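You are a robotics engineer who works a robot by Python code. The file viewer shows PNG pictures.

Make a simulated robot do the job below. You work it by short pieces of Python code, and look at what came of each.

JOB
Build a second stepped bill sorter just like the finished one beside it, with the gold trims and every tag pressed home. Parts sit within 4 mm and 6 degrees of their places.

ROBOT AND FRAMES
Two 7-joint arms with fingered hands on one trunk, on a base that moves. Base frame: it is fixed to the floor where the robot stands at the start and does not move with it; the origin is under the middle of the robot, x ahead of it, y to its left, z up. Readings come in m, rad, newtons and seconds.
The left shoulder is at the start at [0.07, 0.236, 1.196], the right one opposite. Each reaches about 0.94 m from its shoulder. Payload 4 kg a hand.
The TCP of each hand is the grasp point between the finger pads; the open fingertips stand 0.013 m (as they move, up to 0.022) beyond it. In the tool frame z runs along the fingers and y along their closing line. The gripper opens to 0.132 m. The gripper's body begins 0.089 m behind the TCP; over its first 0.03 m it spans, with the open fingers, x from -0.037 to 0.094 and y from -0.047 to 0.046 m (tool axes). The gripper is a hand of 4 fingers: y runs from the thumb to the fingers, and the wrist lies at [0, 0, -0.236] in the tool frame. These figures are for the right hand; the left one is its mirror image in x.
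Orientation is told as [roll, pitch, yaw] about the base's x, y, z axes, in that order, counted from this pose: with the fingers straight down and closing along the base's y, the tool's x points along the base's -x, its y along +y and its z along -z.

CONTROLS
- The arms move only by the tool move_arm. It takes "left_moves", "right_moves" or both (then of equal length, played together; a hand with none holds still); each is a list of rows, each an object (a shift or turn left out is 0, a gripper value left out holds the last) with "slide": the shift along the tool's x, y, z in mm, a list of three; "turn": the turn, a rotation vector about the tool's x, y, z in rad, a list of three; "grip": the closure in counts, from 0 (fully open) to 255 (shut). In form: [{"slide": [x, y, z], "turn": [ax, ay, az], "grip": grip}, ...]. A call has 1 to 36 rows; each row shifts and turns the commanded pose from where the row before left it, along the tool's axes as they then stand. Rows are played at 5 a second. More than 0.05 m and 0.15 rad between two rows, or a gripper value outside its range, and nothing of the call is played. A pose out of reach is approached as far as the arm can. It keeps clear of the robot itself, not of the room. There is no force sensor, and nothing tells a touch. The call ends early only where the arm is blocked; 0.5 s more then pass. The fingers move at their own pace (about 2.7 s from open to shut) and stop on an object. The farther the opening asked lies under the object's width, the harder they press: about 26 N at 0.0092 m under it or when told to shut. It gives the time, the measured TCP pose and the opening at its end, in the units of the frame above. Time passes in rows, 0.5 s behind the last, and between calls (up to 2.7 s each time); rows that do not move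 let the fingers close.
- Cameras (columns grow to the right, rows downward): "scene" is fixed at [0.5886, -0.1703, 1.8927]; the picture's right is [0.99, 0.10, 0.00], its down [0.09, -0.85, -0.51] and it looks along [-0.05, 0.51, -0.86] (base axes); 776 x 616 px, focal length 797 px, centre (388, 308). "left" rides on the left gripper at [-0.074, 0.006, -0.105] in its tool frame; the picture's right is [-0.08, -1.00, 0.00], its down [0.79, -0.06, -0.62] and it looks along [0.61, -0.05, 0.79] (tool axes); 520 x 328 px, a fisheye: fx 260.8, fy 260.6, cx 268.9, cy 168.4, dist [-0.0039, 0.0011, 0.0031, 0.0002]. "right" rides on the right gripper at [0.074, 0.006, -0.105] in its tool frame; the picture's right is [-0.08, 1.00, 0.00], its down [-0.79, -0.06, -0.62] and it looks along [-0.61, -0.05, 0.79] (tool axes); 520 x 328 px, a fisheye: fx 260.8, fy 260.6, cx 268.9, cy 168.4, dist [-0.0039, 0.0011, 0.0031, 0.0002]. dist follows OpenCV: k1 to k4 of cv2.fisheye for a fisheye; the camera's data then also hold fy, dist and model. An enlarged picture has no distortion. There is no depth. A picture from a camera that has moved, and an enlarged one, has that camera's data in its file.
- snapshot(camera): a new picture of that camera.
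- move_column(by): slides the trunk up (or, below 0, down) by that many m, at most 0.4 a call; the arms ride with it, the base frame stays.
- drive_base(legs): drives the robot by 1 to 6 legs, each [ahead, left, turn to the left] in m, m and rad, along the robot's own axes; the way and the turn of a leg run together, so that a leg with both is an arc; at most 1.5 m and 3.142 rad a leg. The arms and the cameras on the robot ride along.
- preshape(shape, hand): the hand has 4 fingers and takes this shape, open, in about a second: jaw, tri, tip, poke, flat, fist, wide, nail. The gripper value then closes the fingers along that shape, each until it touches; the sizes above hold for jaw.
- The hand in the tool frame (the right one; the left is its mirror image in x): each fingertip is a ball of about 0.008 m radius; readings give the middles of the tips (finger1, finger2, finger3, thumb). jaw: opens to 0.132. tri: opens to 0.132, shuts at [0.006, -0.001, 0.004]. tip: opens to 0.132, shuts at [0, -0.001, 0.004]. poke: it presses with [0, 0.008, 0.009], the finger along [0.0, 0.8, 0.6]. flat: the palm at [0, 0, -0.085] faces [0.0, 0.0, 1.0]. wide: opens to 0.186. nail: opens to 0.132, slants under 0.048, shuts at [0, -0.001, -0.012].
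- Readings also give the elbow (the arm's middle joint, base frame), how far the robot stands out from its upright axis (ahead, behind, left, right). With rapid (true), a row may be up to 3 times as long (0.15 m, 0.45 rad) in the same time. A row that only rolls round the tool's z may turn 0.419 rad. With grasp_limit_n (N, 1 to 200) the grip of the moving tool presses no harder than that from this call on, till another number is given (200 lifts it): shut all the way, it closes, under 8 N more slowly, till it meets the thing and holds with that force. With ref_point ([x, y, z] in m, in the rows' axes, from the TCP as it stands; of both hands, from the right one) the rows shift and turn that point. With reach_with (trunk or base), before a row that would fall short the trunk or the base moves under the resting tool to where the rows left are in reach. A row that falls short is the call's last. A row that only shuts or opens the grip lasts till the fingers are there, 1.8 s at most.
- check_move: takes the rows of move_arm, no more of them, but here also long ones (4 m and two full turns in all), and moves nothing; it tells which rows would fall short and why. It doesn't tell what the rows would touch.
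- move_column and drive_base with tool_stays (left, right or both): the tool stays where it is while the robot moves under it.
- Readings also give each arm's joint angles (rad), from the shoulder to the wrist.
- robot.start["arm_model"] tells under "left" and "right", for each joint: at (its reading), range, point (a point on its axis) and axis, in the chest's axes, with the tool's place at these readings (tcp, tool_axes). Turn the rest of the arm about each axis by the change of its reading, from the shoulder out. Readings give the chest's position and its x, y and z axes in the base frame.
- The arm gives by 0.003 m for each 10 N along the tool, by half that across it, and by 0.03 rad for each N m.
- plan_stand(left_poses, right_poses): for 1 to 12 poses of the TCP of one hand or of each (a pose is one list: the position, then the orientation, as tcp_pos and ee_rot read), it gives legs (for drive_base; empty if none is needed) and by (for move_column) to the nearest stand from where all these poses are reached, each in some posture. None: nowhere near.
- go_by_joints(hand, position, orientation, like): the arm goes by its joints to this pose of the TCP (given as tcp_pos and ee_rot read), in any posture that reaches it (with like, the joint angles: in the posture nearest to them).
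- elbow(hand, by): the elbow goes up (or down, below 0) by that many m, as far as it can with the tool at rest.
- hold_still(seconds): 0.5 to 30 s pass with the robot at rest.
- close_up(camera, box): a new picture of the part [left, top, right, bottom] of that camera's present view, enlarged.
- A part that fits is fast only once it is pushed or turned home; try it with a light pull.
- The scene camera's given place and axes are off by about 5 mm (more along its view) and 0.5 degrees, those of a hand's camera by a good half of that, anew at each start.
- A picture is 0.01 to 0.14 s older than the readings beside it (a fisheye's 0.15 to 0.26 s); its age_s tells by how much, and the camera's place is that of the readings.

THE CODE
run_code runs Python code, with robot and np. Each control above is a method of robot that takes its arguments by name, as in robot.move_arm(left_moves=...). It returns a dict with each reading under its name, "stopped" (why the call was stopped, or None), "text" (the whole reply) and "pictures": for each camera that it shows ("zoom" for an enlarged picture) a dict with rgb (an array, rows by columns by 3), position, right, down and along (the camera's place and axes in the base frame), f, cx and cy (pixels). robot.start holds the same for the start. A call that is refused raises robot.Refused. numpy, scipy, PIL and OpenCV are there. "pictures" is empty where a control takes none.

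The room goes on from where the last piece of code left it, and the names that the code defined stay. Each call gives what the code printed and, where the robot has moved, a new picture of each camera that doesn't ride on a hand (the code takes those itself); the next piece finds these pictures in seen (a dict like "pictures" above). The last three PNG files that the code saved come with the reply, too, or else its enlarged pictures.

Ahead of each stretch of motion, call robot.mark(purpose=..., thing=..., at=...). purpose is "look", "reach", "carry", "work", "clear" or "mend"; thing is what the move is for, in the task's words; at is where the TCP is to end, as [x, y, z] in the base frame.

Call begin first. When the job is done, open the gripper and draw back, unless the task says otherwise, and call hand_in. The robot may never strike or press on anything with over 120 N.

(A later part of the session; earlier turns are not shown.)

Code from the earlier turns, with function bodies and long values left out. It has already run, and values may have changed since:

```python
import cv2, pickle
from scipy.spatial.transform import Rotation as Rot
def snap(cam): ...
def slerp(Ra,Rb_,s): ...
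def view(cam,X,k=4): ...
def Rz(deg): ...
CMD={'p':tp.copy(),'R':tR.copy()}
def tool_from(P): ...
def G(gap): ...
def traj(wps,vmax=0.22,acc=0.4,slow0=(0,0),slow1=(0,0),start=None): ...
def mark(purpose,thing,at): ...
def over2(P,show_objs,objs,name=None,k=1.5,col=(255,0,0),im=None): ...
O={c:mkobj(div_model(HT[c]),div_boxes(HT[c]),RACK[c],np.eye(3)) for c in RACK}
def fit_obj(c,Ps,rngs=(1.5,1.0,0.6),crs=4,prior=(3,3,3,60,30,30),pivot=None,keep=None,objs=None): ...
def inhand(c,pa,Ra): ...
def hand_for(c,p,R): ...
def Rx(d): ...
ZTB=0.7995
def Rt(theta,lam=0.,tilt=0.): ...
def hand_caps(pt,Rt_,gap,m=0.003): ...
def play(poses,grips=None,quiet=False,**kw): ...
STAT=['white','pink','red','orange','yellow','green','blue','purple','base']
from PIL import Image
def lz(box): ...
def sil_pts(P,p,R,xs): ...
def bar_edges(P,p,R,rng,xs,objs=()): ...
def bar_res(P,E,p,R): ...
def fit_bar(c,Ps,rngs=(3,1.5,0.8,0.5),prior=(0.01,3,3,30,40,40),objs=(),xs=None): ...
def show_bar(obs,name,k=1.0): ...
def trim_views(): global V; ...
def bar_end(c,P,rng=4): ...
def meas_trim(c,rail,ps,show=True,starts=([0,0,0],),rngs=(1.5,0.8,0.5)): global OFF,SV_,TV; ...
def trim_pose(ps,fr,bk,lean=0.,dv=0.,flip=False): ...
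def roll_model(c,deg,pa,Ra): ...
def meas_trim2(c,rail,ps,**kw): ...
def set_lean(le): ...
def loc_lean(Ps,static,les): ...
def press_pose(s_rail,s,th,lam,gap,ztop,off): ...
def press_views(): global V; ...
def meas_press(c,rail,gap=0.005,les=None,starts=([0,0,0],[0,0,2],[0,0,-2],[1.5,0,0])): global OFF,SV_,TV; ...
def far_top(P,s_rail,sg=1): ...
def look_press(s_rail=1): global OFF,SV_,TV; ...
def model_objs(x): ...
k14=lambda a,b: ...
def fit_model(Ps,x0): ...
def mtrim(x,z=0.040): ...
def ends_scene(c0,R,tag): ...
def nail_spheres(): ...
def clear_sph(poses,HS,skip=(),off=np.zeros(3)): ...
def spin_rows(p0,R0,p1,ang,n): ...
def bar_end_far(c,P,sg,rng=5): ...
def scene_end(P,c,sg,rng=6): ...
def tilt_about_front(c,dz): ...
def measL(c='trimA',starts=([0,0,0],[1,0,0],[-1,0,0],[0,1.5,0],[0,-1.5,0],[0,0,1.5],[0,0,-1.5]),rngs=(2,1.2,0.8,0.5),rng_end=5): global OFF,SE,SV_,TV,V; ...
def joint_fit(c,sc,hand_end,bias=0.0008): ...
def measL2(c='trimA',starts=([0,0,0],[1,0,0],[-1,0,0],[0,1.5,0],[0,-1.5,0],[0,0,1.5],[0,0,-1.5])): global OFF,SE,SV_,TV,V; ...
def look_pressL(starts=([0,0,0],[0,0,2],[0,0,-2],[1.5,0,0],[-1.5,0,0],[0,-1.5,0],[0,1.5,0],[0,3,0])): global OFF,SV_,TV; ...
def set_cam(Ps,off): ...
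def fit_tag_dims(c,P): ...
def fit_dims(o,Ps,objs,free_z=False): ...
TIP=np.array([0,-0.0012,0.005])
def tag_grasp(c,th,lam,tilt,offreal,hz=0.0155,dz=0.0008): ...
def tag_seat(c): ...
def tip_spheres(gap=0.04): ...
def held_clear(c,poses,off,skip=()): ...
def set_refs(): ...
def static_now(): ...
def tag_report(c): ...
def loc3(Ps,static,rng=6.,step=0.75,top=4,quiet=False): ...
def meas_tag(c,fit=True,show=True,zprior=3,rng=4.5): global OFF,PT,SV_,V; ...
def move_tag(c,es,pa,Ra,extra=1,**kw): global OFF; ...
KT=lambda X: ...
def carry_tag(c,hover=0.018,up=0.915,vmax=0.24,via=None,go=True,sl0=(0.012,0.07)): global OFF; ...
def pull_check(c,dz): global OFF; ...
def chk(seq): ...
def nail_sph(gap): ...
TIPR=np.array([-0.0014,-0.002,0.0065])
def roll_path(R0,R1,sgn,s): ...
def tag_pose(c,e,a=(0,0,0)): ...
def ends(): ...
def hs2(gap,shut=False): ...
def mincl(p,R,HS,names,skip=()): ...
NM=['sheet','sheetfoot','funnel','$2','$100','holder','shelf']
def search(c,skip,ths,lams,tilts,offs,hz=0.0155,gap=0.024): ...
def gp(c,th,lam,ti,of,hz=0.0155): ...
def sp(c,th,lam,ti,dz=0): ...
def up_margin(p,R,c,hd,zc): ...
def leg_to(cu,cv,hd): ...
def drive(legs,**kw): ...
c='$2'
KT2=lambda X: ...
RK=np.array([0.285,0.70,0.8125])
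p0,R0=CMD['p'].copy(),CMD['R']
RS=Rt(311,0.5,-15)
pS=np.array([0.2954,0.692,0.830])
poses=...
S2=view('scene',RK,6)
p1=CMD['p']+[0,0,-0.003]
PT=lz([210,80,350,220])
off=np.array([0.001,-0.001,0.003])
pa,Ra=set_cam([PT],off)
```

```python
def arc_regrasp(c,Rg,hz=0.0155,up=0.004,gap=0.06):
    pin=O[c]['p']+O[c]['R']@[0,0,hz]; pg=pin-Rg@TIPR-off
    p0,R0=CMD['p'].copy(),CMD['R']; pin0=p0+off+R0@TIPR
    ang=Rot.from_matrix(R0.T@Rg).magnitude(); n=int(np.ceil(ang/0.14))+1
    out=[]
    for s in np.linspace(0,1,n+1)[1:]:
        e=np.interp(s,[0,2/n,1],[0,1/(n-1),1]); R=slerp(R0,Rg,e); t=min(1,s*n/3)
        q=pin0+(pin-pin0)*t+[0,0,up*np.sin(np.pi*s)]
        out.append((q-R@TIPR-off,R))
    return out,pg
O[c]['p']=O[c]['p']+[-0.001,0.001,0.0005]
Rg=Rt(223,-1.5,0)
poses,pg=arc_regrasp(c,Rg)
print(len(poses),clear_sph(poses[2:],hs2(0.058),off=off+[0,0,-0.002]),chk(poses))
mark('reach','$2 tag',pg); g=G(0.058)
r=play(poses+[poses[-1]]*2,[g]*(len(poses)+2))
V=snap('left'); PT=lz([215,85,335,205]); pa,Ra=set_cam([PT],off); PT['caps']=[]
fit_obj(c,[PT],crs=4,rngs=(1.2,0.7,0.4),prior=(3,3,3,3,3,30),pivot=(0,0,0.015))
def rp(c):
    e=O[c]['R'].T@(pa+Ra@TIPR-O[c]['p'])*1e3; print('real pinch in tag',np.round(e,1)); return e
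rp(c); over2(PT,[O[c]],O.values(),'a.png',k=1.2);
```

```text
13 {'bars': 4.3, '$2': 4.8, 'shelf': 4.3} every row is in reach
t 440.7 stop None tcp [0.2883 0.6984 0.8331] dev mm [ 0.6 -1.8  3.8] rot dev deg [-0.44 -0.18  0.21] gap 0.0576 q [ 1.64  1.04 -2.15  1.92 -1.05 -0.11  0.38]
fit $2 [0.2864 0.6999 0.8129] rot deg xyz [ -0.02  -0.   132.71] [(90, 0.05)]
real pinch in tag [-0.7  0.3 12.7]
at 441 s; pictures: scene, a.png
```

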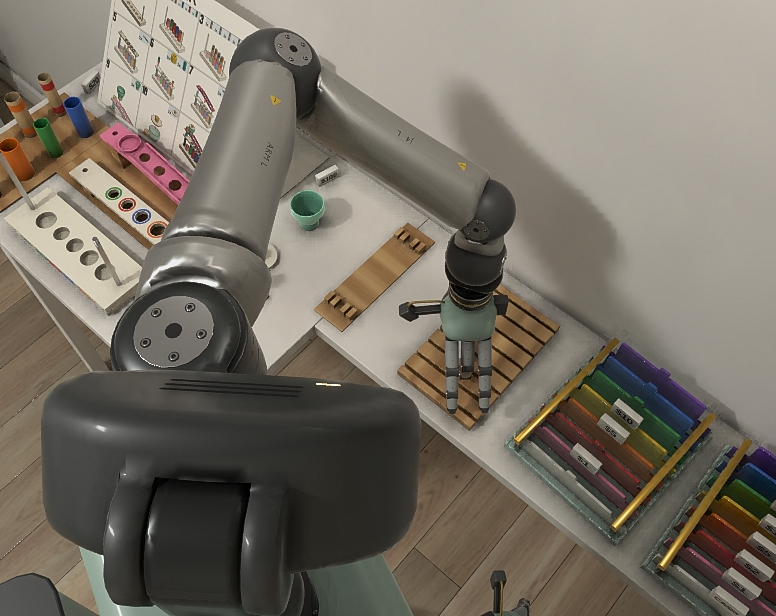

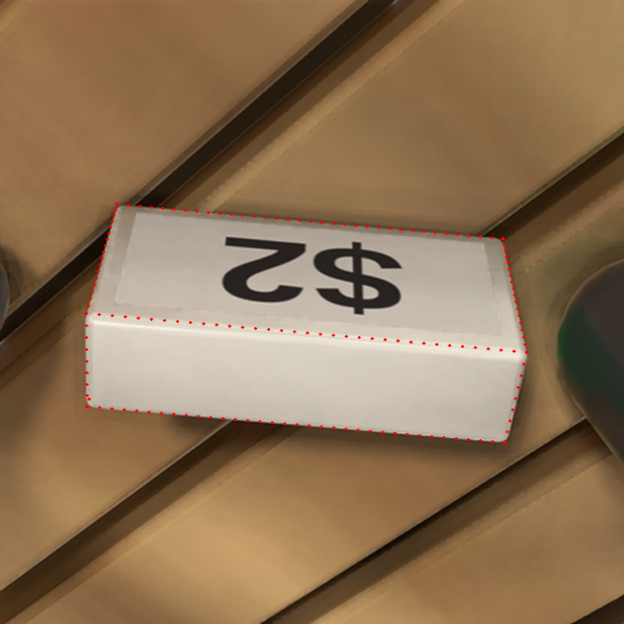

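```python
p1=CMD['p']+[0,0,0.0032]
r=play([(p1,Rg)]*4,[g,255,255,255],grasp_limit_n=24); print(r['left_fingertips'])
V=snap('left'); PT=lz([215,85,335,205]); pa,Ra=set_cam([PT],off); PT['caps']=[]
fit_obj(c,[PT],crs=4,rngs=(1.2,0.7,0.4),prior=(3,3,3,40,30,30),pivot=(0,0,0.015),keep=KT); inhand(c,pa,Ra); rp(c)
over2(PT,[O[c]],O.values(),'a.png',k=1.2)
OFFS=np.array([0.0015,0.001,0.004])
poses=carry_tag(c,hover=0.018,up=0.925)
```

```text
t 443.0 stop None tcp [0.2875 0.6969 0.8342] dev mm [-0.3 -3.4  1.7] rot dev deg [-0.36 -0.1   0.38] gap 0.0373 q [ 1.64  1.05 -2.15  1.92 -1.06 -0.11  0.39]
[[-0.0227, 0.0842, -0.0008], [-0.0001, 0.0248, 0.0051], [0.0233, 0.0854, 0.0004], [-0.0001, -0.0276, 0.0025]]
fit $2 [0.2875 0.6996 0.8144] rot deg xyz [ -0.42   0.05 132.68] [(69, 0.04)]
pinch in part [-1.  -0.6 16.5] rel rot [ 0.99  0.88 89.44]
real pinch in tag [ 0.6  0.8 14.4]
11 hand {} held {'red': 8.7}
every row is in reach
at 443 s; pictures: scene, a.png
```

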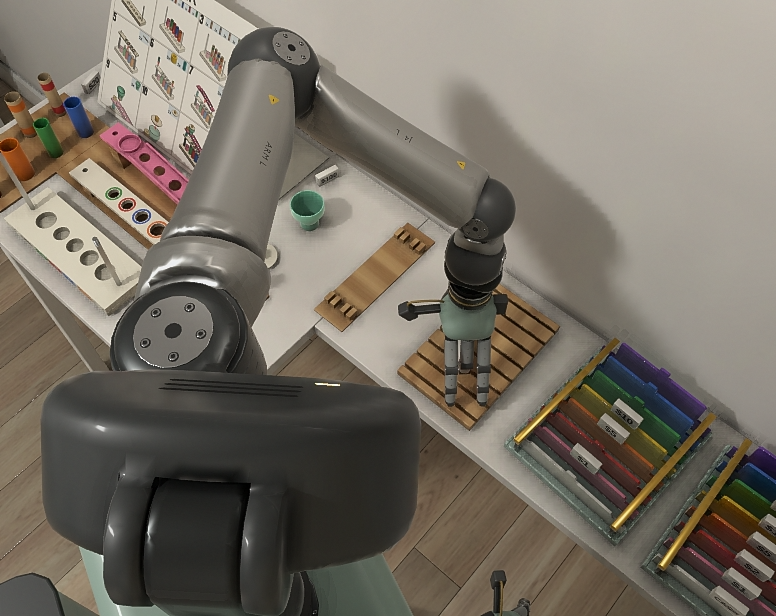

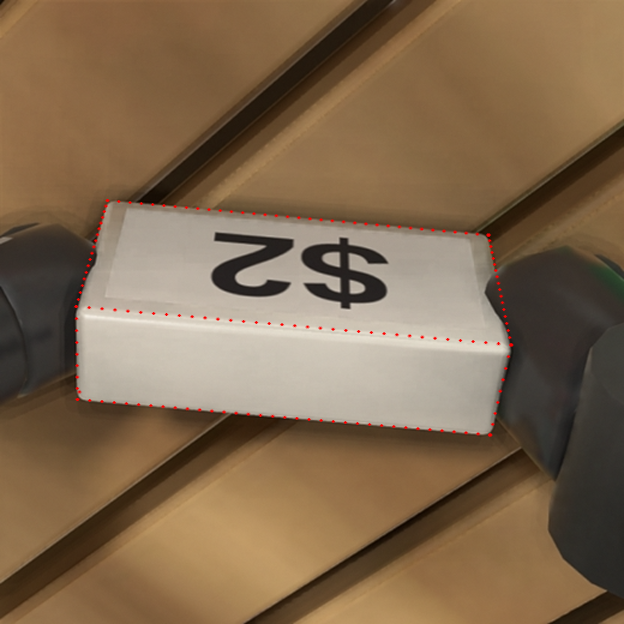

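```python
mark('carry','$2 tag',hand_for(c,*tag_pose(c,(0,0,0)))[0]-OFFS)
r=play(poses+[poses[-1]]*2); OFF=OFFS.copy()
pa,Ra=meas_tag(c,rng=6); print(OFF)
```

```text
t 446.3 stop None tcp [0.5293 0.6889 0.8921] dev mm [-0.5 -3.5  1.6] rot dev deg [-0.1  -0.13 -0.16] gap 0.0373 q [ 1.63  0.45 -1.92  1.7  -1.22  0.03  1.55]
loc [(776, [0.7, 0.6, 3.6]), (774, [0.7, 0.7, 3.5]), (578, [1.9, 0.6, 3.5]), (563, [-1.4, 0.8, 3.6])] n 1354 med 0.13 deg [-0.13 -0.07 -0.23]
fit $2 [0.5293 0.6922 0.8734] rot deg xyz [  1.15   0.13 175.76] [(55, 0.05)]
pinch in part [-1.1 -0.6 16.2] rel rot [ 1.12  2.85 89.59]
$2 rel. seat mm [-0.77 -0.61 17.86] deg [ 0.72  0.11 -0.07]
[0.0007 0.0006 0.0036]
at 446 s; pictures: scene, a.png
```

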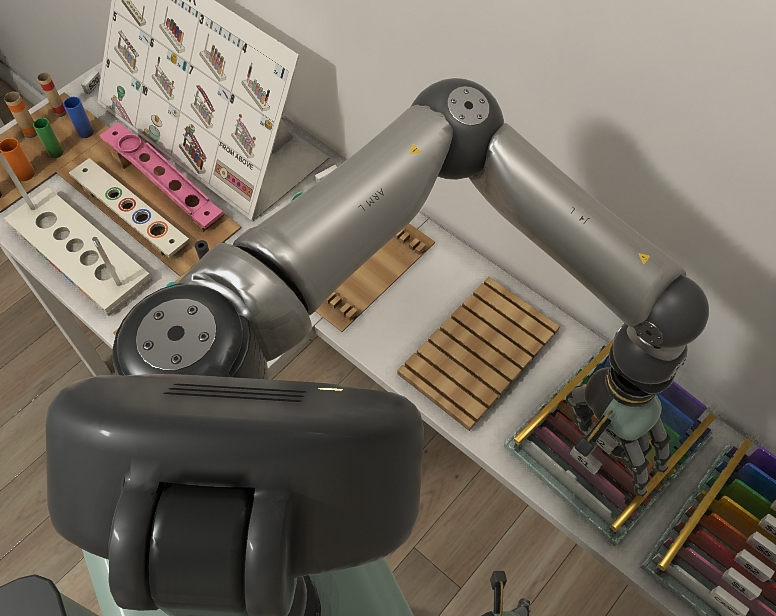

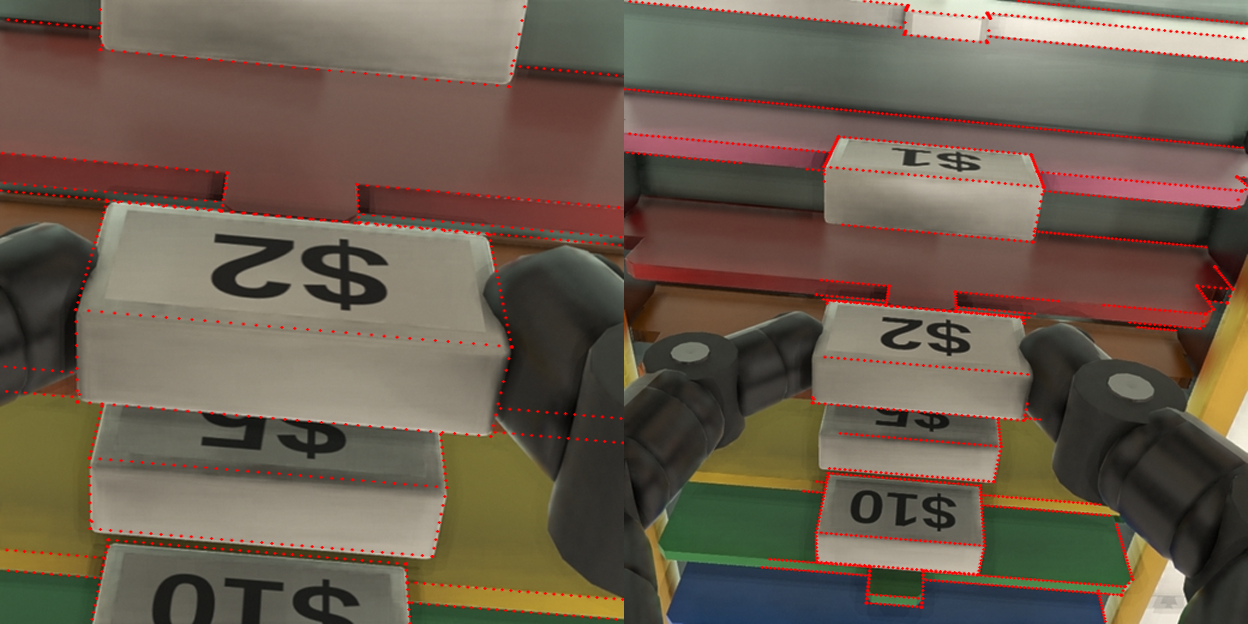

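```python
r=move_tag(c,[(0,0.2,15),(0,0.3,12.2)],pa,Ra,extra=2)
pa,Ra=meas_tag(c,rng=3,show=False); print(OFF)
```

```text
clear {}
t 447.2 stop None tcp [0.53   0.69   0.8866] dev mm [-0.7 -3.   1.8] rot dev deg [-0.01 -0.01 -0.01] gap 0.0373 q [ 1.62  0.45 -1.92  1.7  -1.21  0.01  1.56]
loc [(779, [-0.2, 1.3, 3.3]), (773, [-0.2, 1.4, 3.2]), (610, [-1.1, 1.4, 3.3]), (565, [2.1, 1.2, 3.3])] n 1211 med 0.10 deg [-0.08  0.01 -0.  ]
fit $2 [0.5292 0.6938 0.8673] rot deg xyz [  0.28  -0.11 175.95] [(55, 0.01)]
pinch in part [-1.1 -0.5 16.3] rel rot [ 0.52  1.83 89.47]
$2 rel. seat mm [-1.02  1.06 11.79] deg [-0.15 -0.13  0.11]
[-0.0002  0.0013  0.0033]
at 447 s; pictures: scene, 2108_zoom.png, 2109_zoom.png, 2110_zoom.png
```

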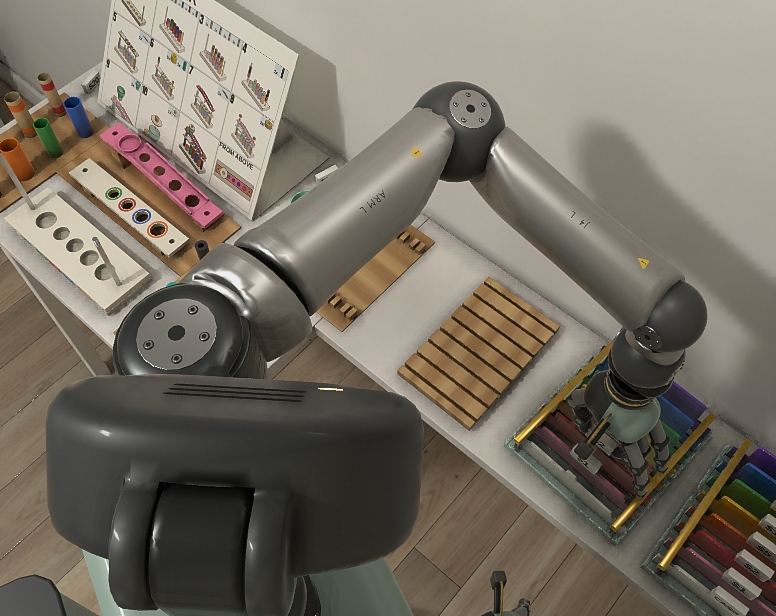

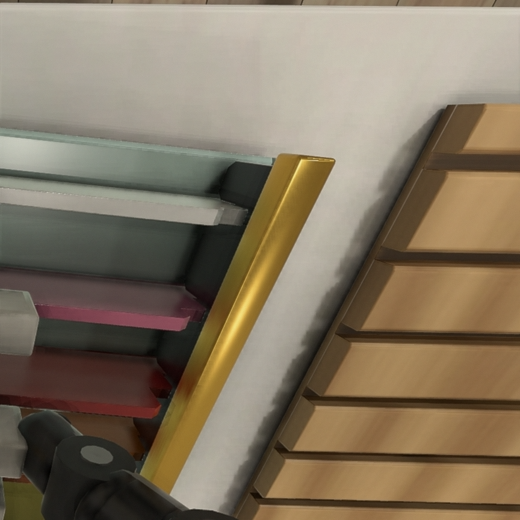

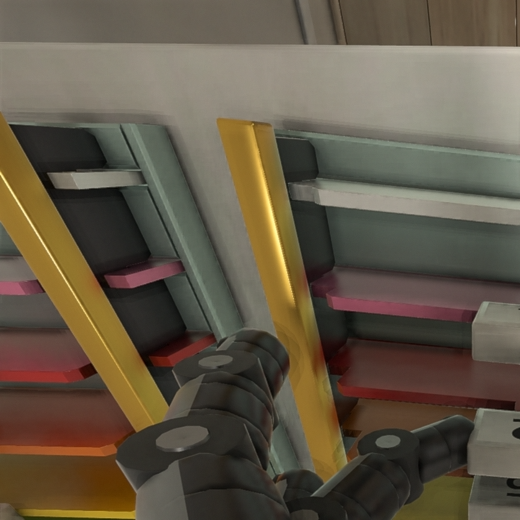

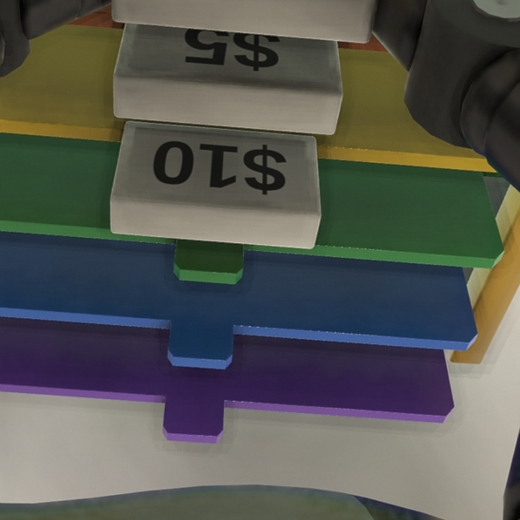

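```python
mark('work','$2 tag onto the red tab',hand_for(c,*tag_pose(c,(0,0,0)))[0]-OFF)
r=move_tag(c,[(0,0.0,11.2),(0,0.0,10),(0,0.1,8.5),(0,0.2,6.5)],pa,Ra,extra=2)
pa,Ra=meas_tag(c,rng=4.5); print(OFF)
```

```text
clear {}
t 448.5 stop None tcp [0.5297 0.6891 0.8818] dev mm [-1.9 -3.   2.2] rot dev deg [-0.21 -0.1   0.1 ] gap 0.0373 q [ 1.61  0.44 -1.93  1.69 -1.19  0.    1.55]
loc [(513, [-0.7, 0.9, 2.3]), (507, [-0.7, 0.9, 2.4]), (350, [1.8, 0.7, 2.3]), (341, [0.1, -3.6, 6.5])] n 874 med 0.12 deg [-0.39 -0.09  0.07]
fit $2 [0.5298 0.6924 0.8609] rot deg xyz [  0.79   0.13 175.9 ] [(57, 0.01)]
pinch in part [-1.  -0.4 16.4] rel rot [ 0.79  2.58 89.46]
$2 rel. seat mm [-0.32 -0.31  5.38] deg [0.37 0.11 0.06]
[-0.0007  0.0009  0.0023]
at 449 s; pictures: scene, a.png
```

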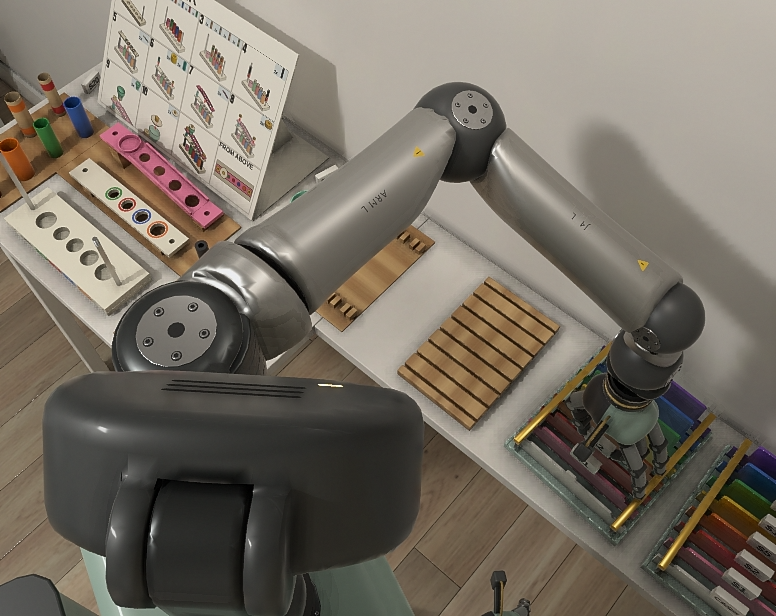

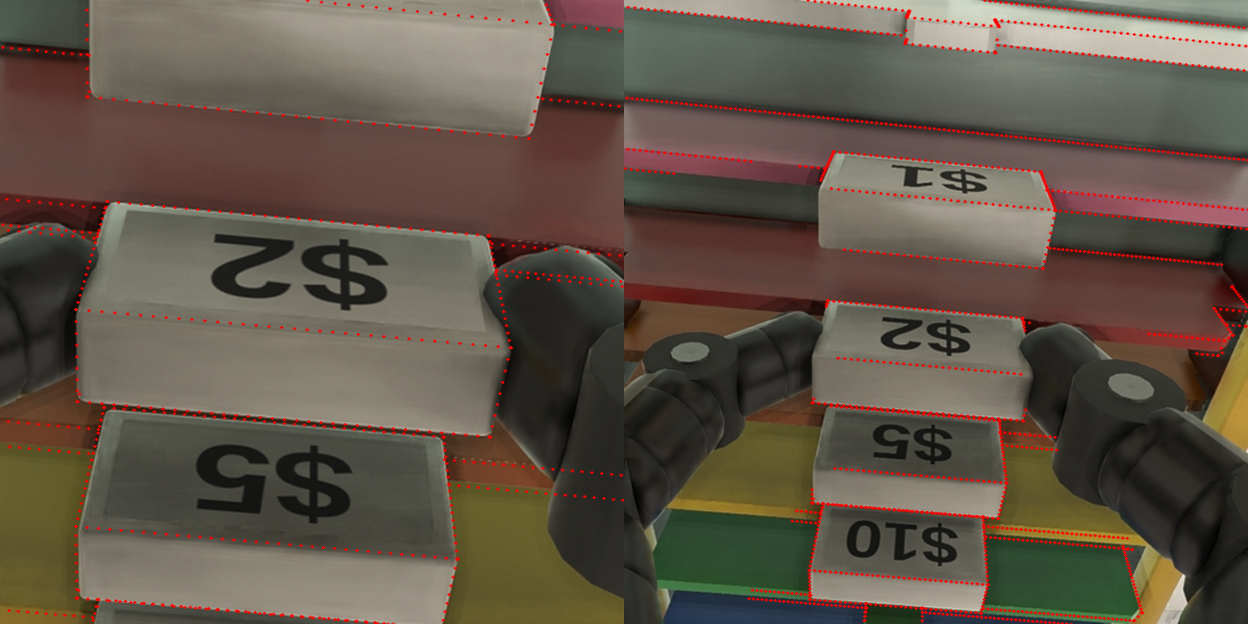

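```python
OFF0=OFF+[0,0,0.0005]
r=move_tag(c,[(0,0.1,3),(0,0.1,0),(0,0.1,-3),(0,0.1,-5.8),(0,0.1,-8)],pa,Ra,extra=2)
OFF=OFF0+[0,0,0.006]
pa,Ra=meas_tag(c,rng=4.5); print(OFF)
```

```text
clear {'red': 0.0}
t 450.0 stop None tcp [0.5308 0.6894 0.8735] dev mm [-1.2 -2.8  7.3] rot dev deg [-0.17  0.08  0.34] gap 0.0379 q [ 1.6   0.43 -1.94  1.67 -1.18 -0.01  1.55]
loc [(607, [-0.5, 1.3, 8.6]), (583, [-0.5, 1.2, 8.7]), (421, [-2.8, 1.5, 8.6]), (396, [1.9, 1.1, 8.6])] n 988 med 0.11 deg [-0.17  0.15  0.26]
fit $2 [0.5302 0.6934 0.8549] rot deg xyz [  0.91  -0.32 176.02] [(64, 0.05)]
pinch in part [-1.   0.  15.4] rel rot [ 0.64  2.35 89.47]
$2 rel. seat mm [ 0.01  0.76 -0.65] deg [ 0.48 -0.34  0.19]
[-0.0005  0.0013  0.0086]
at 450 s; pictures: scene, a.png
```

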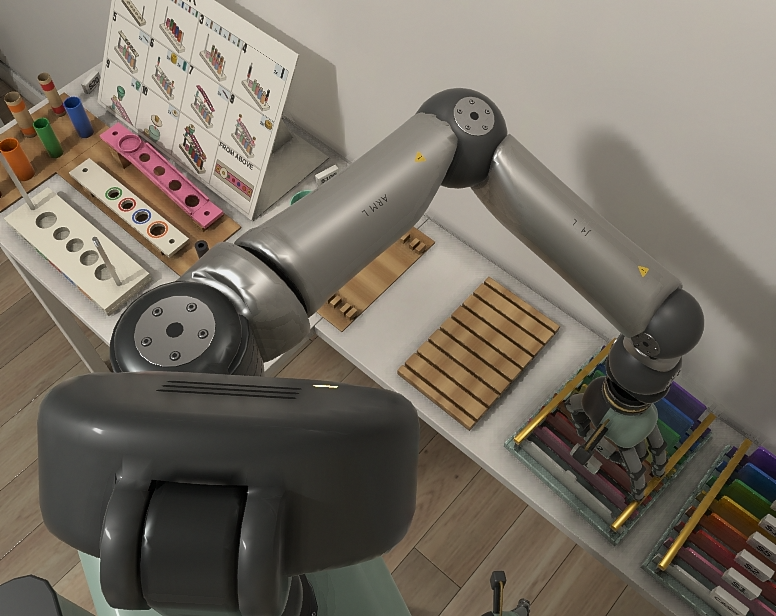

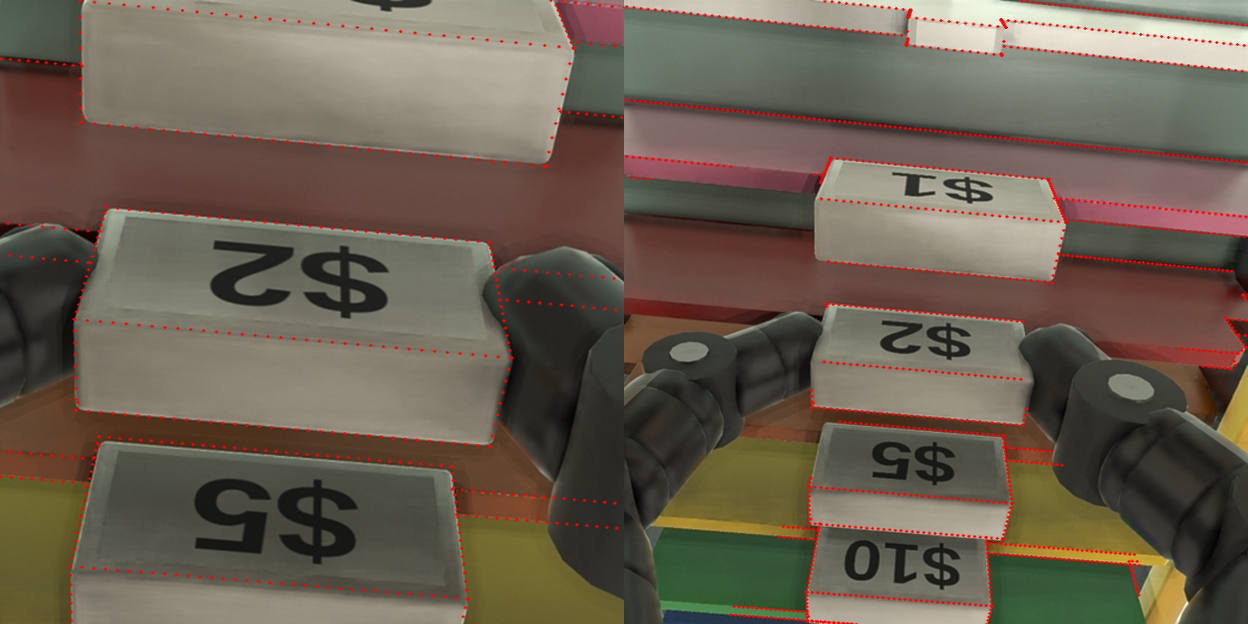

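```python
pa,Ra=pull_check(c,0.0095)
```

```text
t 451.1 stop None tcp [0.531  0.6884 0.8758] dev mm [-1.  -3.8  0.1] rot dev deg [-0.28  0.09  0.22] gap 0.0376 q [ 1.6   0.44 -1.93  1.68 -1.19 -0.    1.55]
loc [(613, [-0.1, 0.7, 1.7]), (610, [-0.1, 0.7, 1.7]), (423, [1.2, 0.6, 1.7]), (419, [-2.5, 0.8, 1.7])] n 1045 med 0.12 deg [-0.32  0.12  0.19]
fit $2 [0.5306 0.6927 0.8562] rot deg xyz [  0.39  -0.52 175.9 ] [(59, 0.05)]
pinch in part [-0.9 -0.2 16.7] rel rot [ 0.97  1.85 89.42]
$2 rel. seat mm [0.52 0.12 0.69] deg [-0.03 -0.54  0.07]
OFF [-0.0001  0.0007  0.0017] unloaded [-0.0007  0.0009  0.0028]
fit red [0.5301 0.6922 0.8031] rot deg xyz [-0.42 -0.02 -4.17] [(14, 0.1), (22, 0.11)]
divider moved [-0.011   0.0009  0.6114]
$2 rel. seat mm [0.53 0.13 0.07] deg [-0.03 -0.54  0.08]
at 451 s; pictures: scene, a.png
```

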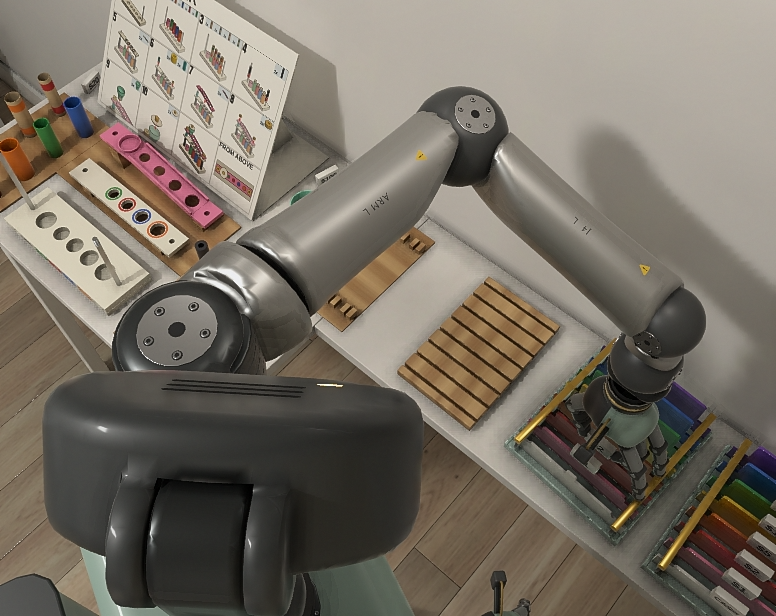

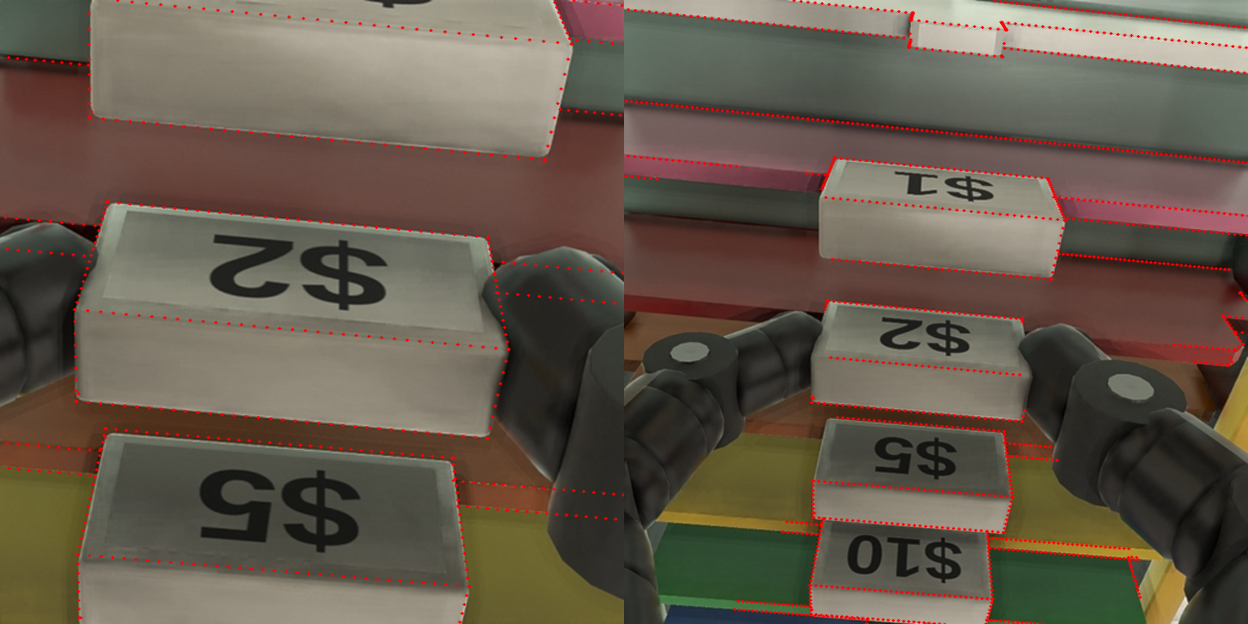

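```python
def release_rows(back=0.0025):
    p0,R0=CMD['p'].copy(),CMD['R']
    return [(p0+[0,0,-z],R0) for z in (back*0.7,back+0.0008,back+0.0008,back+0.0003,back-0.0005)]
O[c]['p'],O[c]['R']=tag_seat(c); STAT.append(c)
pre=release_rows(); p0,R0=CMD['p'].copy(),CMD['R']
c='$100'; O[c]['p']=np.array([-0.1100,0.8194,ZTB])
eff=np.array([0.001,-0.003,0.002])
for th,lam,ti,of in ((263,7,-4,-0.004),(266,7,-4,-0.004),(263,7,-6,-0.002),(266,6,-5,-0.002),(268,6,-5,-0.002)):
    p,R=gp(c,th,lam,ti,of,0.017); print(th,lam,ti,of,{k:round(v*1e3,1) for k,v in mincl(p,R,hs2(0.026),NM,['$2']).items() if v<0.025})
pg,Rg=gp(c,266,7,-4,-0.004,0.017); ph=pg-eff+[0.002,-0.001,0.028]
poses,fr=traj([(p0+[0,0,0.055],R0,0.035),(np.array([0.2,0.74,0.94]),Rt(266,3,-2),0.1),(ph+[0.05,-0.005,0.06],Rg,0.04),(ph+[0.004,0,0.02],Rg,0.01),(ph,Rg)],vmax=0.24,slow0=(0.012,0.08),slow1=(0.02,0.08),start=pre[-1])
print(len(poses),clear_sph(poses[:6],hs2(0.056),off=OFF0),clear_sph(poses[6:],hs2(0.03),off=eff),chk(pre+poses+[(pg-eff,Rg)]))
```

```text
263 7 -4 -0.004 {'wall': np.float64(12.3), 'sheet': np.float64(14.6), 'sheetfoot': np.float64(13.4), 'funnel': np.float64(19.5), '$100': np.float64(5.3), 'shelf': np.float64(6.3)}
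266 7 -4 -0.004 {'wall': np.float64(11.2), 'sheet': np.float64(15.6), 'sheetfoot': np.float64(13.4), 'funnel': np.float64(23.7), '$100': np.float64(5.2), 'shelf': np.float64(6.3)}
263 7 -6 -0.002 {'wall': np.float64(15.1), 'sheet': np.float64(13.6), 'sheetfoot': np.float64(13.6), 'funnel': np.float64(19.5), '$100': np.float64(5.3), 'shelf': np.float64(6.3)}
266 6 -5 -0.002 {'wall': np.float64(11.5), 'sheet': np.float64(12.5), 'sheetfoot': np.float64(13.3), 'funnel': np.float64(24.5), '$100': np.float64(5.2), 'shelf': np.float64(6.7)}
268 6 -5 -0.002 {'wall': np.float64(10.9), 'sheet': np.float64(13.2), 'sheetfoot': np.float64(13.3), '$100': np.float64(5.1), 'shelf': np.float64(6.7)}
19 {'$2': 5.3} {} every row is in reach
at 451 s; pictures: scene
```

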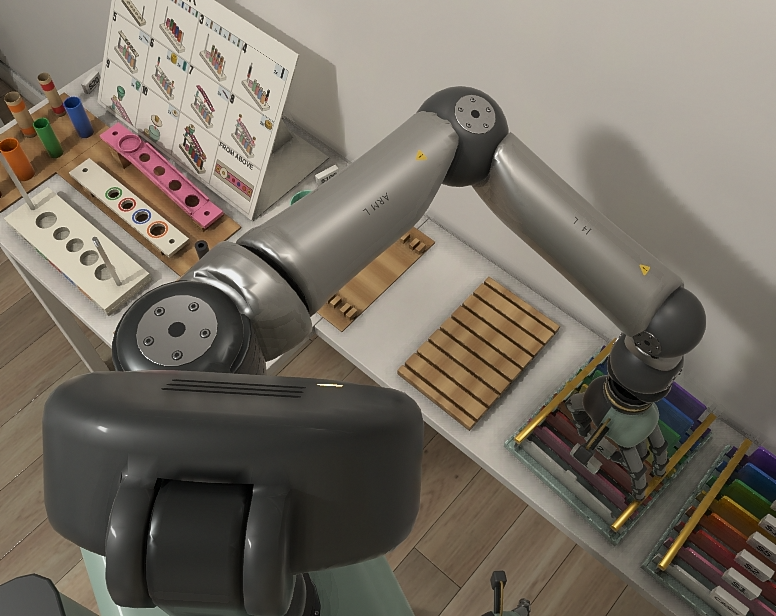

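```python
mark('reach','$100 tag',pg)
g=G(0.056); g2=G(0.028)
gs=[None,g,g,g,g]+[g]*5+[g2]*(len(poses)-5+2)
r=play(pre+poses+[poses[-1]]*2,gs); print(r['left_elbow'])
V=snap('left'); PT=lz([225,65,345,185]); off=np.array([0.001,-0.002,0.0045]); pa,Ra=set_cam([PT],off); PT['caps']=hand_caps(*tool_from(PT),0.028,0.001)
S3=view('scene',[-0.12,0.79,0.95],3)
Image.fromarray(np.hstack([cv2.resize(V['rgb'],None,fx=1.5,fy=1.5)[:490],over2(PT,[O['$100']],O.values(),k=490/PT['rgb'].shape[0])[:490]])).save('a.png'); Image.fromarray(S3['rgb']).save('b.png')
```

```text
t 457.0 stop None tcp [-0.1101  0.8144  0.8467] dev mm [-2.  -2.7 -0.6] rot dev deg [-0.17 -0.11 -0.28] gap 0.0275 q [ 1.56  1.38 -2.09  1.05 -1.04  0.13  0.06]
[0.2843, 0.4509, 1.2758]
at 457 s; pictures: scene, a.png, b.png
```

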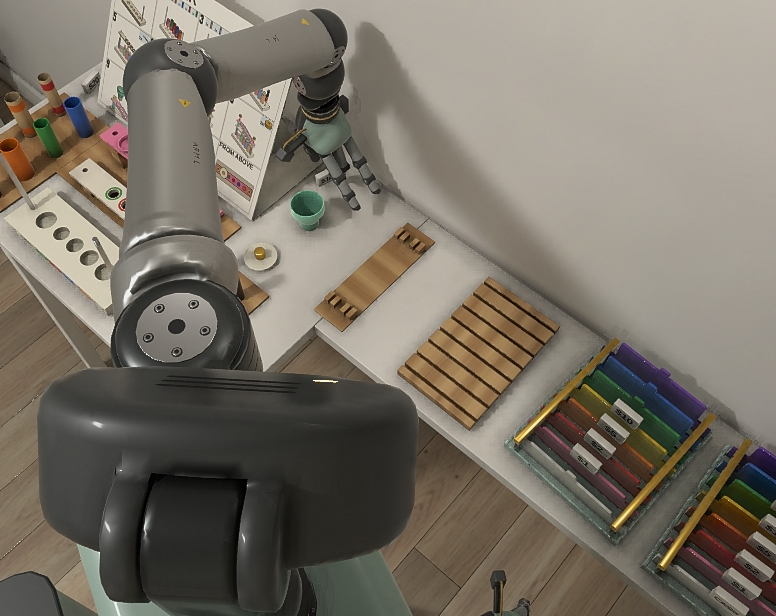

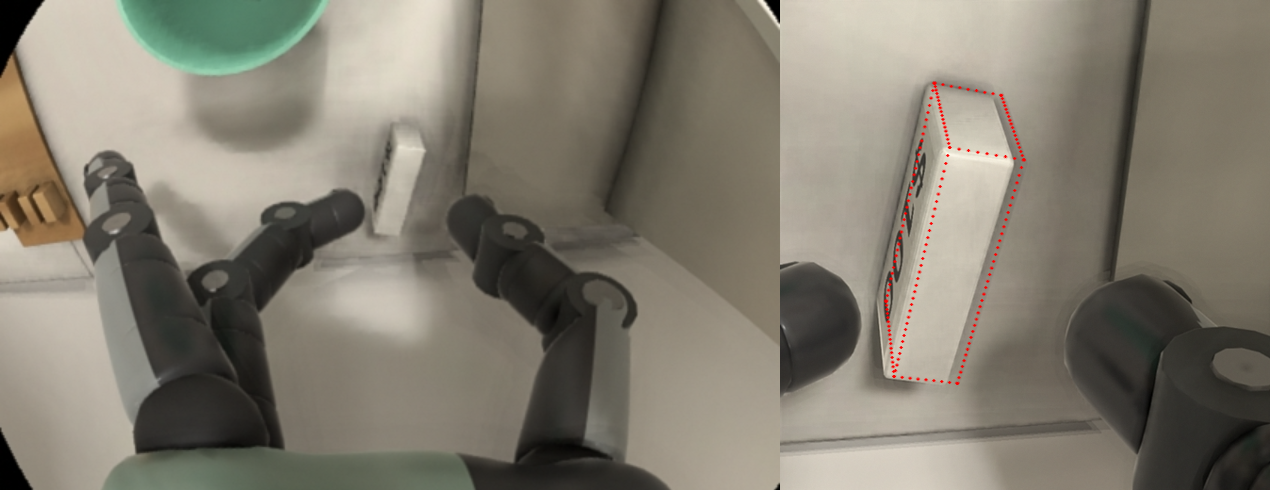

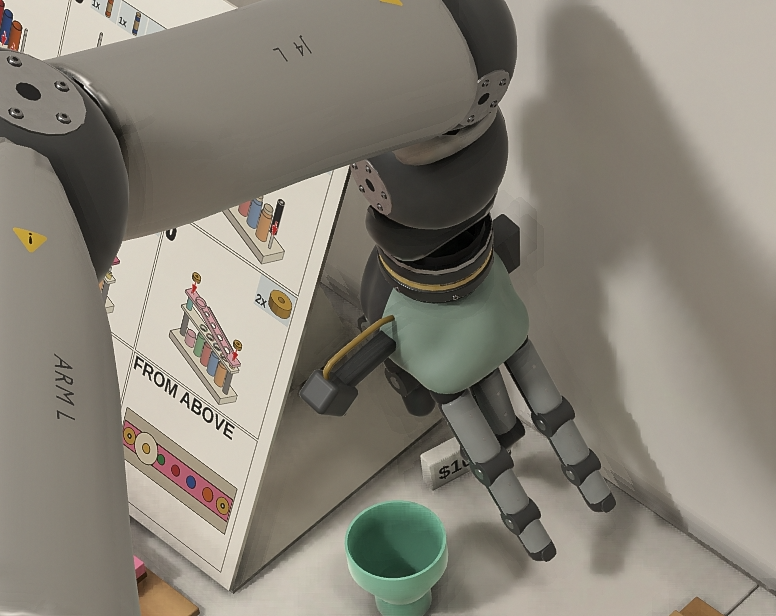

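```python
PT['caps']=[]
fit_obj(c,[PT],crs=3,rngs=(1.2,0.7,0.4),prior=(4,4,1.5,2,2,60),pivot=(0,0,0.011))
Rg=Rt(263,7,-5); pin=O[c]['p']+O[c]['R']@[-0.004,0,0.0165]
pg=pin-Rg@TIPR-off; print((pg-CMD['p'])*1e3)
poses,fr=traj([(pg,Rg)],vmax=0.07)
print(clear_sph(poses,hs2(0.026),off=off+Rg@(TIPR-TIP)))
g=G(0.024)
r=play(poses+[poses[-1]]*2,[g]*(len(poses)+2)); print(r['left_fingertips'])
V=snap('left'); PT=lz([210,80,350,220]); pa,Ra=set_cam([PT],off); PT['caps']=[]
fit_obj(c,[PT],crs=2.5,rngs=(1.2,0.7,0.4),prior=(3,3,2,2,2,30),pivot=(0,0,0.011)); rp(c)
over2(PT,[O[c]],O.values(),'a.png',k=1.2);
```

```text
fit $100 [-0.1086  0.8203  0.7987] rot deg xyz [-0.  -0.  76.6] [(72, 0.11)]
[  0.447    1.8661 -30.2783]
{'$100': 5.3, 'shelf': 5.0}
t 458.2 stop None tcp [-0.1096  0.816   0.817 ] dev mm [-2.  -2.9 -0. ] rot dev deg [-0.08 -0.06  0.2 ] gap 0.0228 q [ 1.47  1.35 -2.1   1.03 -0.92  0.16  0.06]
[[-0.0227, 0.099, -0.0086], [0.0, 0.0197, 0.0047], [0.0226, 0.1019, -0.0119], [-0.0009, -0.0217, 0.0043]]
fit $100 [-0.1096  0.822   0.798 ] rot deg xyz [-0.01 -0.01 76.18] [(70, 0.1)]
real pinch in tag [-5.8 -1.3 17. ]
at 458 s; pictures: scene, a.png
```

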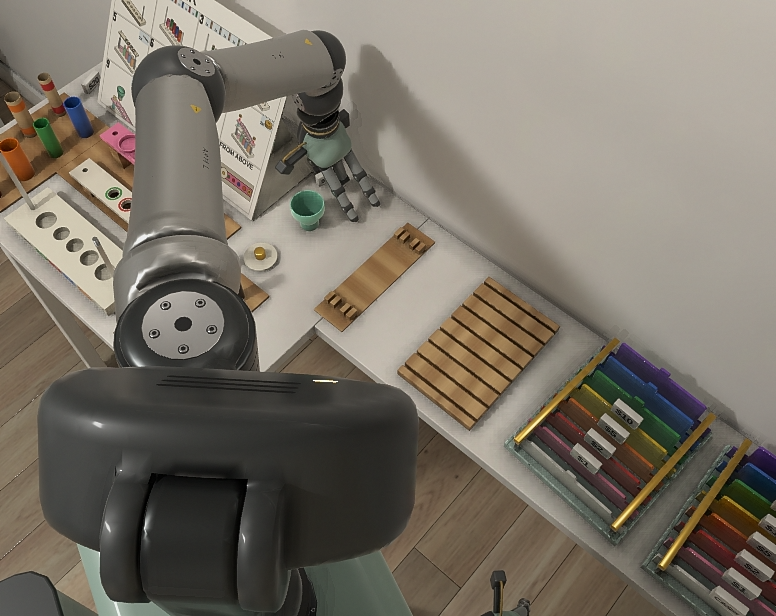

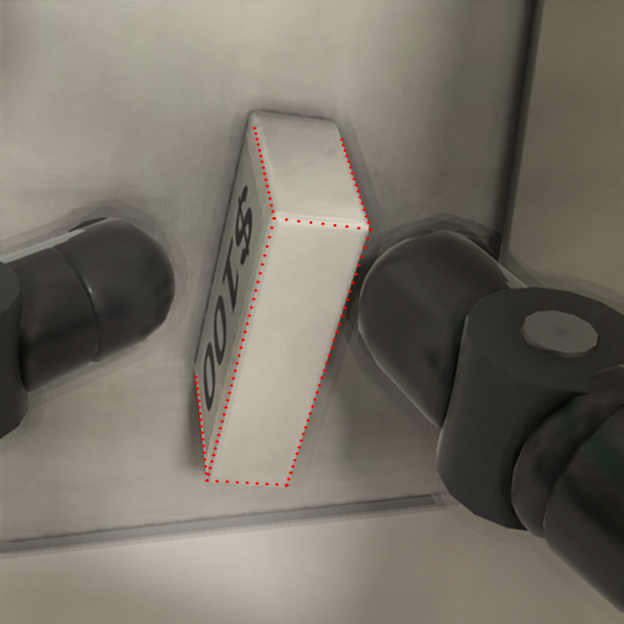

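```python
p0=CMD['p']+[-0.0008,0,0]; g=G(0.005)
r=play([(p0,Rg)]*2,[g]*2,grasp_limit_n=15); print(r['left_fingertips'])
mark('carry','$100 tag',[0.29,0.70,0.832])
dl=np.array([0.012,-0.004,0.028])
r=play([(p0+[0.0005,0,0.006],Rg),(p0+[0.004,-0.002,0.016],Rg),(p0+dl,Rg),(p0+dl,Rg)],[g]*4); print(r['left_fingertips'])
V=snap('left'); PT=lz([210,80,350,220]); pa,Ra=set_cam([PT],off); PT['caps']=[]
O[c]['R']=Rz(82)@Rx(5); O[c]['p']=pa+Ra@TIPR-O[c]['R']@[-0.005,0,0.017]
KT2=lambda X:(np.abs(X[:,0]+0.005)>0.008)|(X[:,2]>0.0215)
fit_obj(c,[PT],crs=2.5,rngs=(2,1.5,1.0,0.6,0.4),prior=(3,3,1.5,80,30,80),pivot=(-0.005,0,0.016),keep=KT2); inhand(c,pa,Ra); rp(c)
over2(PT,[O[c]],O.values(),'a.png',k=1.2);
```

```text
t 459.7 stop None tcp [-0.1097  0.815   0.818 ] dev mm [-1.2 -3.9  1. ] rot dev deg [-0.08 -0.06  0.2 ] gap 0.0095 q [ 1.47  1.35 -2.1   1.03 -0.92  0.16  0.05]
[[-0.0228, 0.0899, -0.0019], [-0.0005, 0.0112, 0.0044], [0.0234, 0.0891, -0.0029], [0.0006, -0.0121, 0.0015]]
t 460.9 stop None tcp [-0.099   0.8111  0.8466] dev mm [-2.5 -3.8  1.6] rot dev deg [-0.14 -0.11  0.25] gap 0.0094 q [ 1.56  1.42 -2.06  1.13 -1.02  0.08  0.04]
[[-0.0229, 0.0781, 0.0034], [-0.0012, 0.0112, 0.0052], [0.0225, 0.0775, 0.0044], [0.0006, -0.0134, 0.003]]
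fit $100 [-0.0997  0.8174  0.8259] rot deg xyz [ 8.24  0.21 81.35] [(84, 0.12)]
pinch in part [-4.1 -0.8 19.1] rel rot [-4.8   1.87 -2.09]
real pinch in tag [-5.4  0.8 17. ]
at 461 s; pictures: scene, a.png
```

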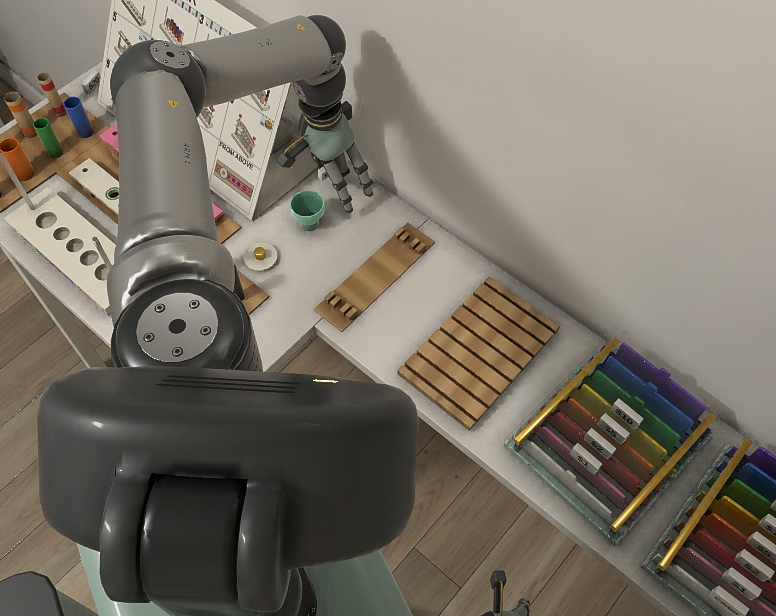

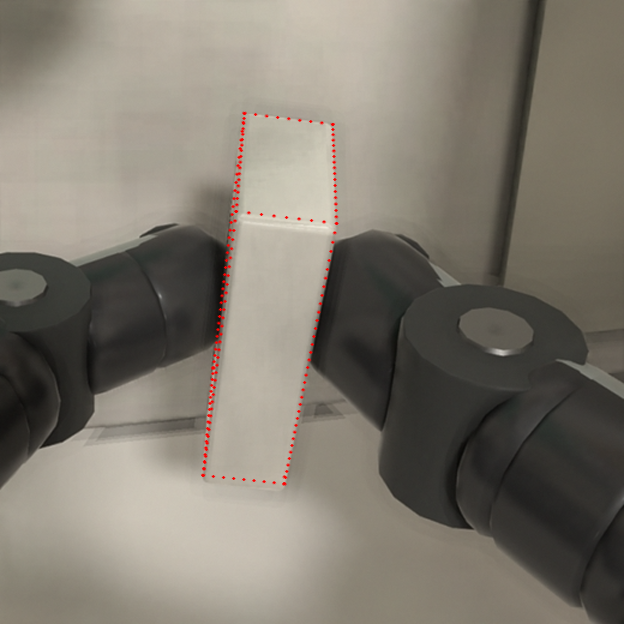

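```python
pS,RS=hand_for(c,RK,Rz(130)); print(pS)
pS=np.array([pS[0]-0.001,pS[1]+0.001,0.8302])
p0,R0=CMD['p'].copy(),CMD['R']
poses,fr=traj([(p0+[0.05,-0.005,0.04],R0,0.03),(np.array([0.08,0.77,0.89]),slerp(R0,RS,0.3),0.05),(pS+[-0.03,0.01,0.045],RS,0.03),(pS+[0,0,0.002],RS,0),(pS,RS)],vmax=0.24,slow1=(0.014,0.05))
print(len(poses),clear_sph(poses,hs2(0.01,True),skip=[c],off=eff),held_clear(c,poses,off),chk(poses))
r=play(poses+[poses[-1]]*1)
V=snap('left'); PT=lz([190,60,370,240]); Image.fromarray(PT['rgb']).save('a.png')
```

```text
[0.2886 0.6973 0.8361]
13 {'bars': 7.0, 'shelf': 6.9} {'bars': 0.0, 'shelf': 0.0} every row is in reach
t 464.5 stop None tcp [0.2879 0.6963 0.8332] dev mm [ 0.2 -2.   3. ] rot dev deg [-0.1  -0.22 -0.06] gap 0.0092 q [ 1.53  1.06 -2.    1.98 -1.15 -0.29  2.01]
at 465 s; pictures: scene, a.png
```

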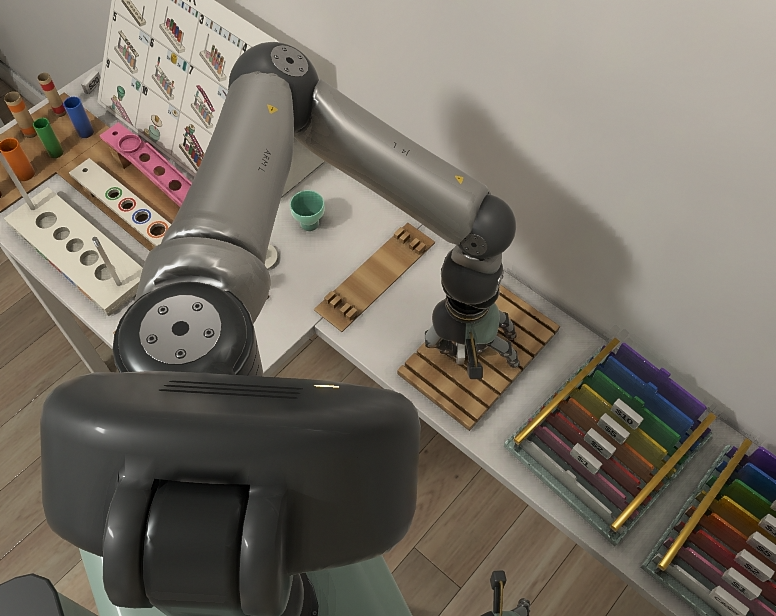

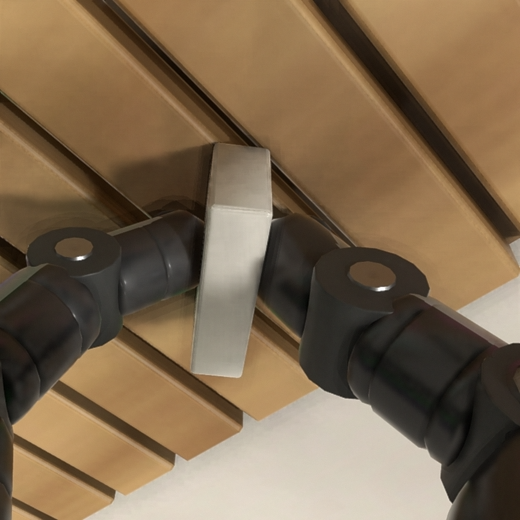

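```python
mark('reach','$100 tag',RK+[0,0,0.02])
r=play([(pS,RS)]*2,[G(0.022),G(0.04)])
V=snap('left'); PT=lz([210,80,350,220]); off=np.array([0.001,-0.001,0.003]); pa,Ra=set_cam([PT],off); PT['caps']=[]
O[c]['p']=pa+Ra@O[c]['hp']+[0,0,0.0015]; O[c]['R']=Rz(np.degrees(np.arctan2(*(Ra@O[c]['hR'])[[1,0],0])))
fit_obj(c,[PT],crs=2.5,rngs=(1.5,1.0,0.6,0.4),prior=(3,3,1.5,2,2,60),pivot=(0,0,0.011))
over2(PT,[O[c]],O.values(),'a.png',k=1.0);
```

```text
t 466.4 stop None tcp [0.288  0.6952 0.8316] dev mm [ 0.4 -3.1  1.4] rot dev deg [-0.1  -0.22 -0.06] gap 0.0409 q [ 1.52  1.06 -2.01  1.98 -1.15 -0.29  2.01]
fit $100 [0.2866 0.6982 0.8139] rot deg xyz [  0.    -0.   130.76] [(112, 0.09)]
at 466 s; pictures: scene, a.png
```

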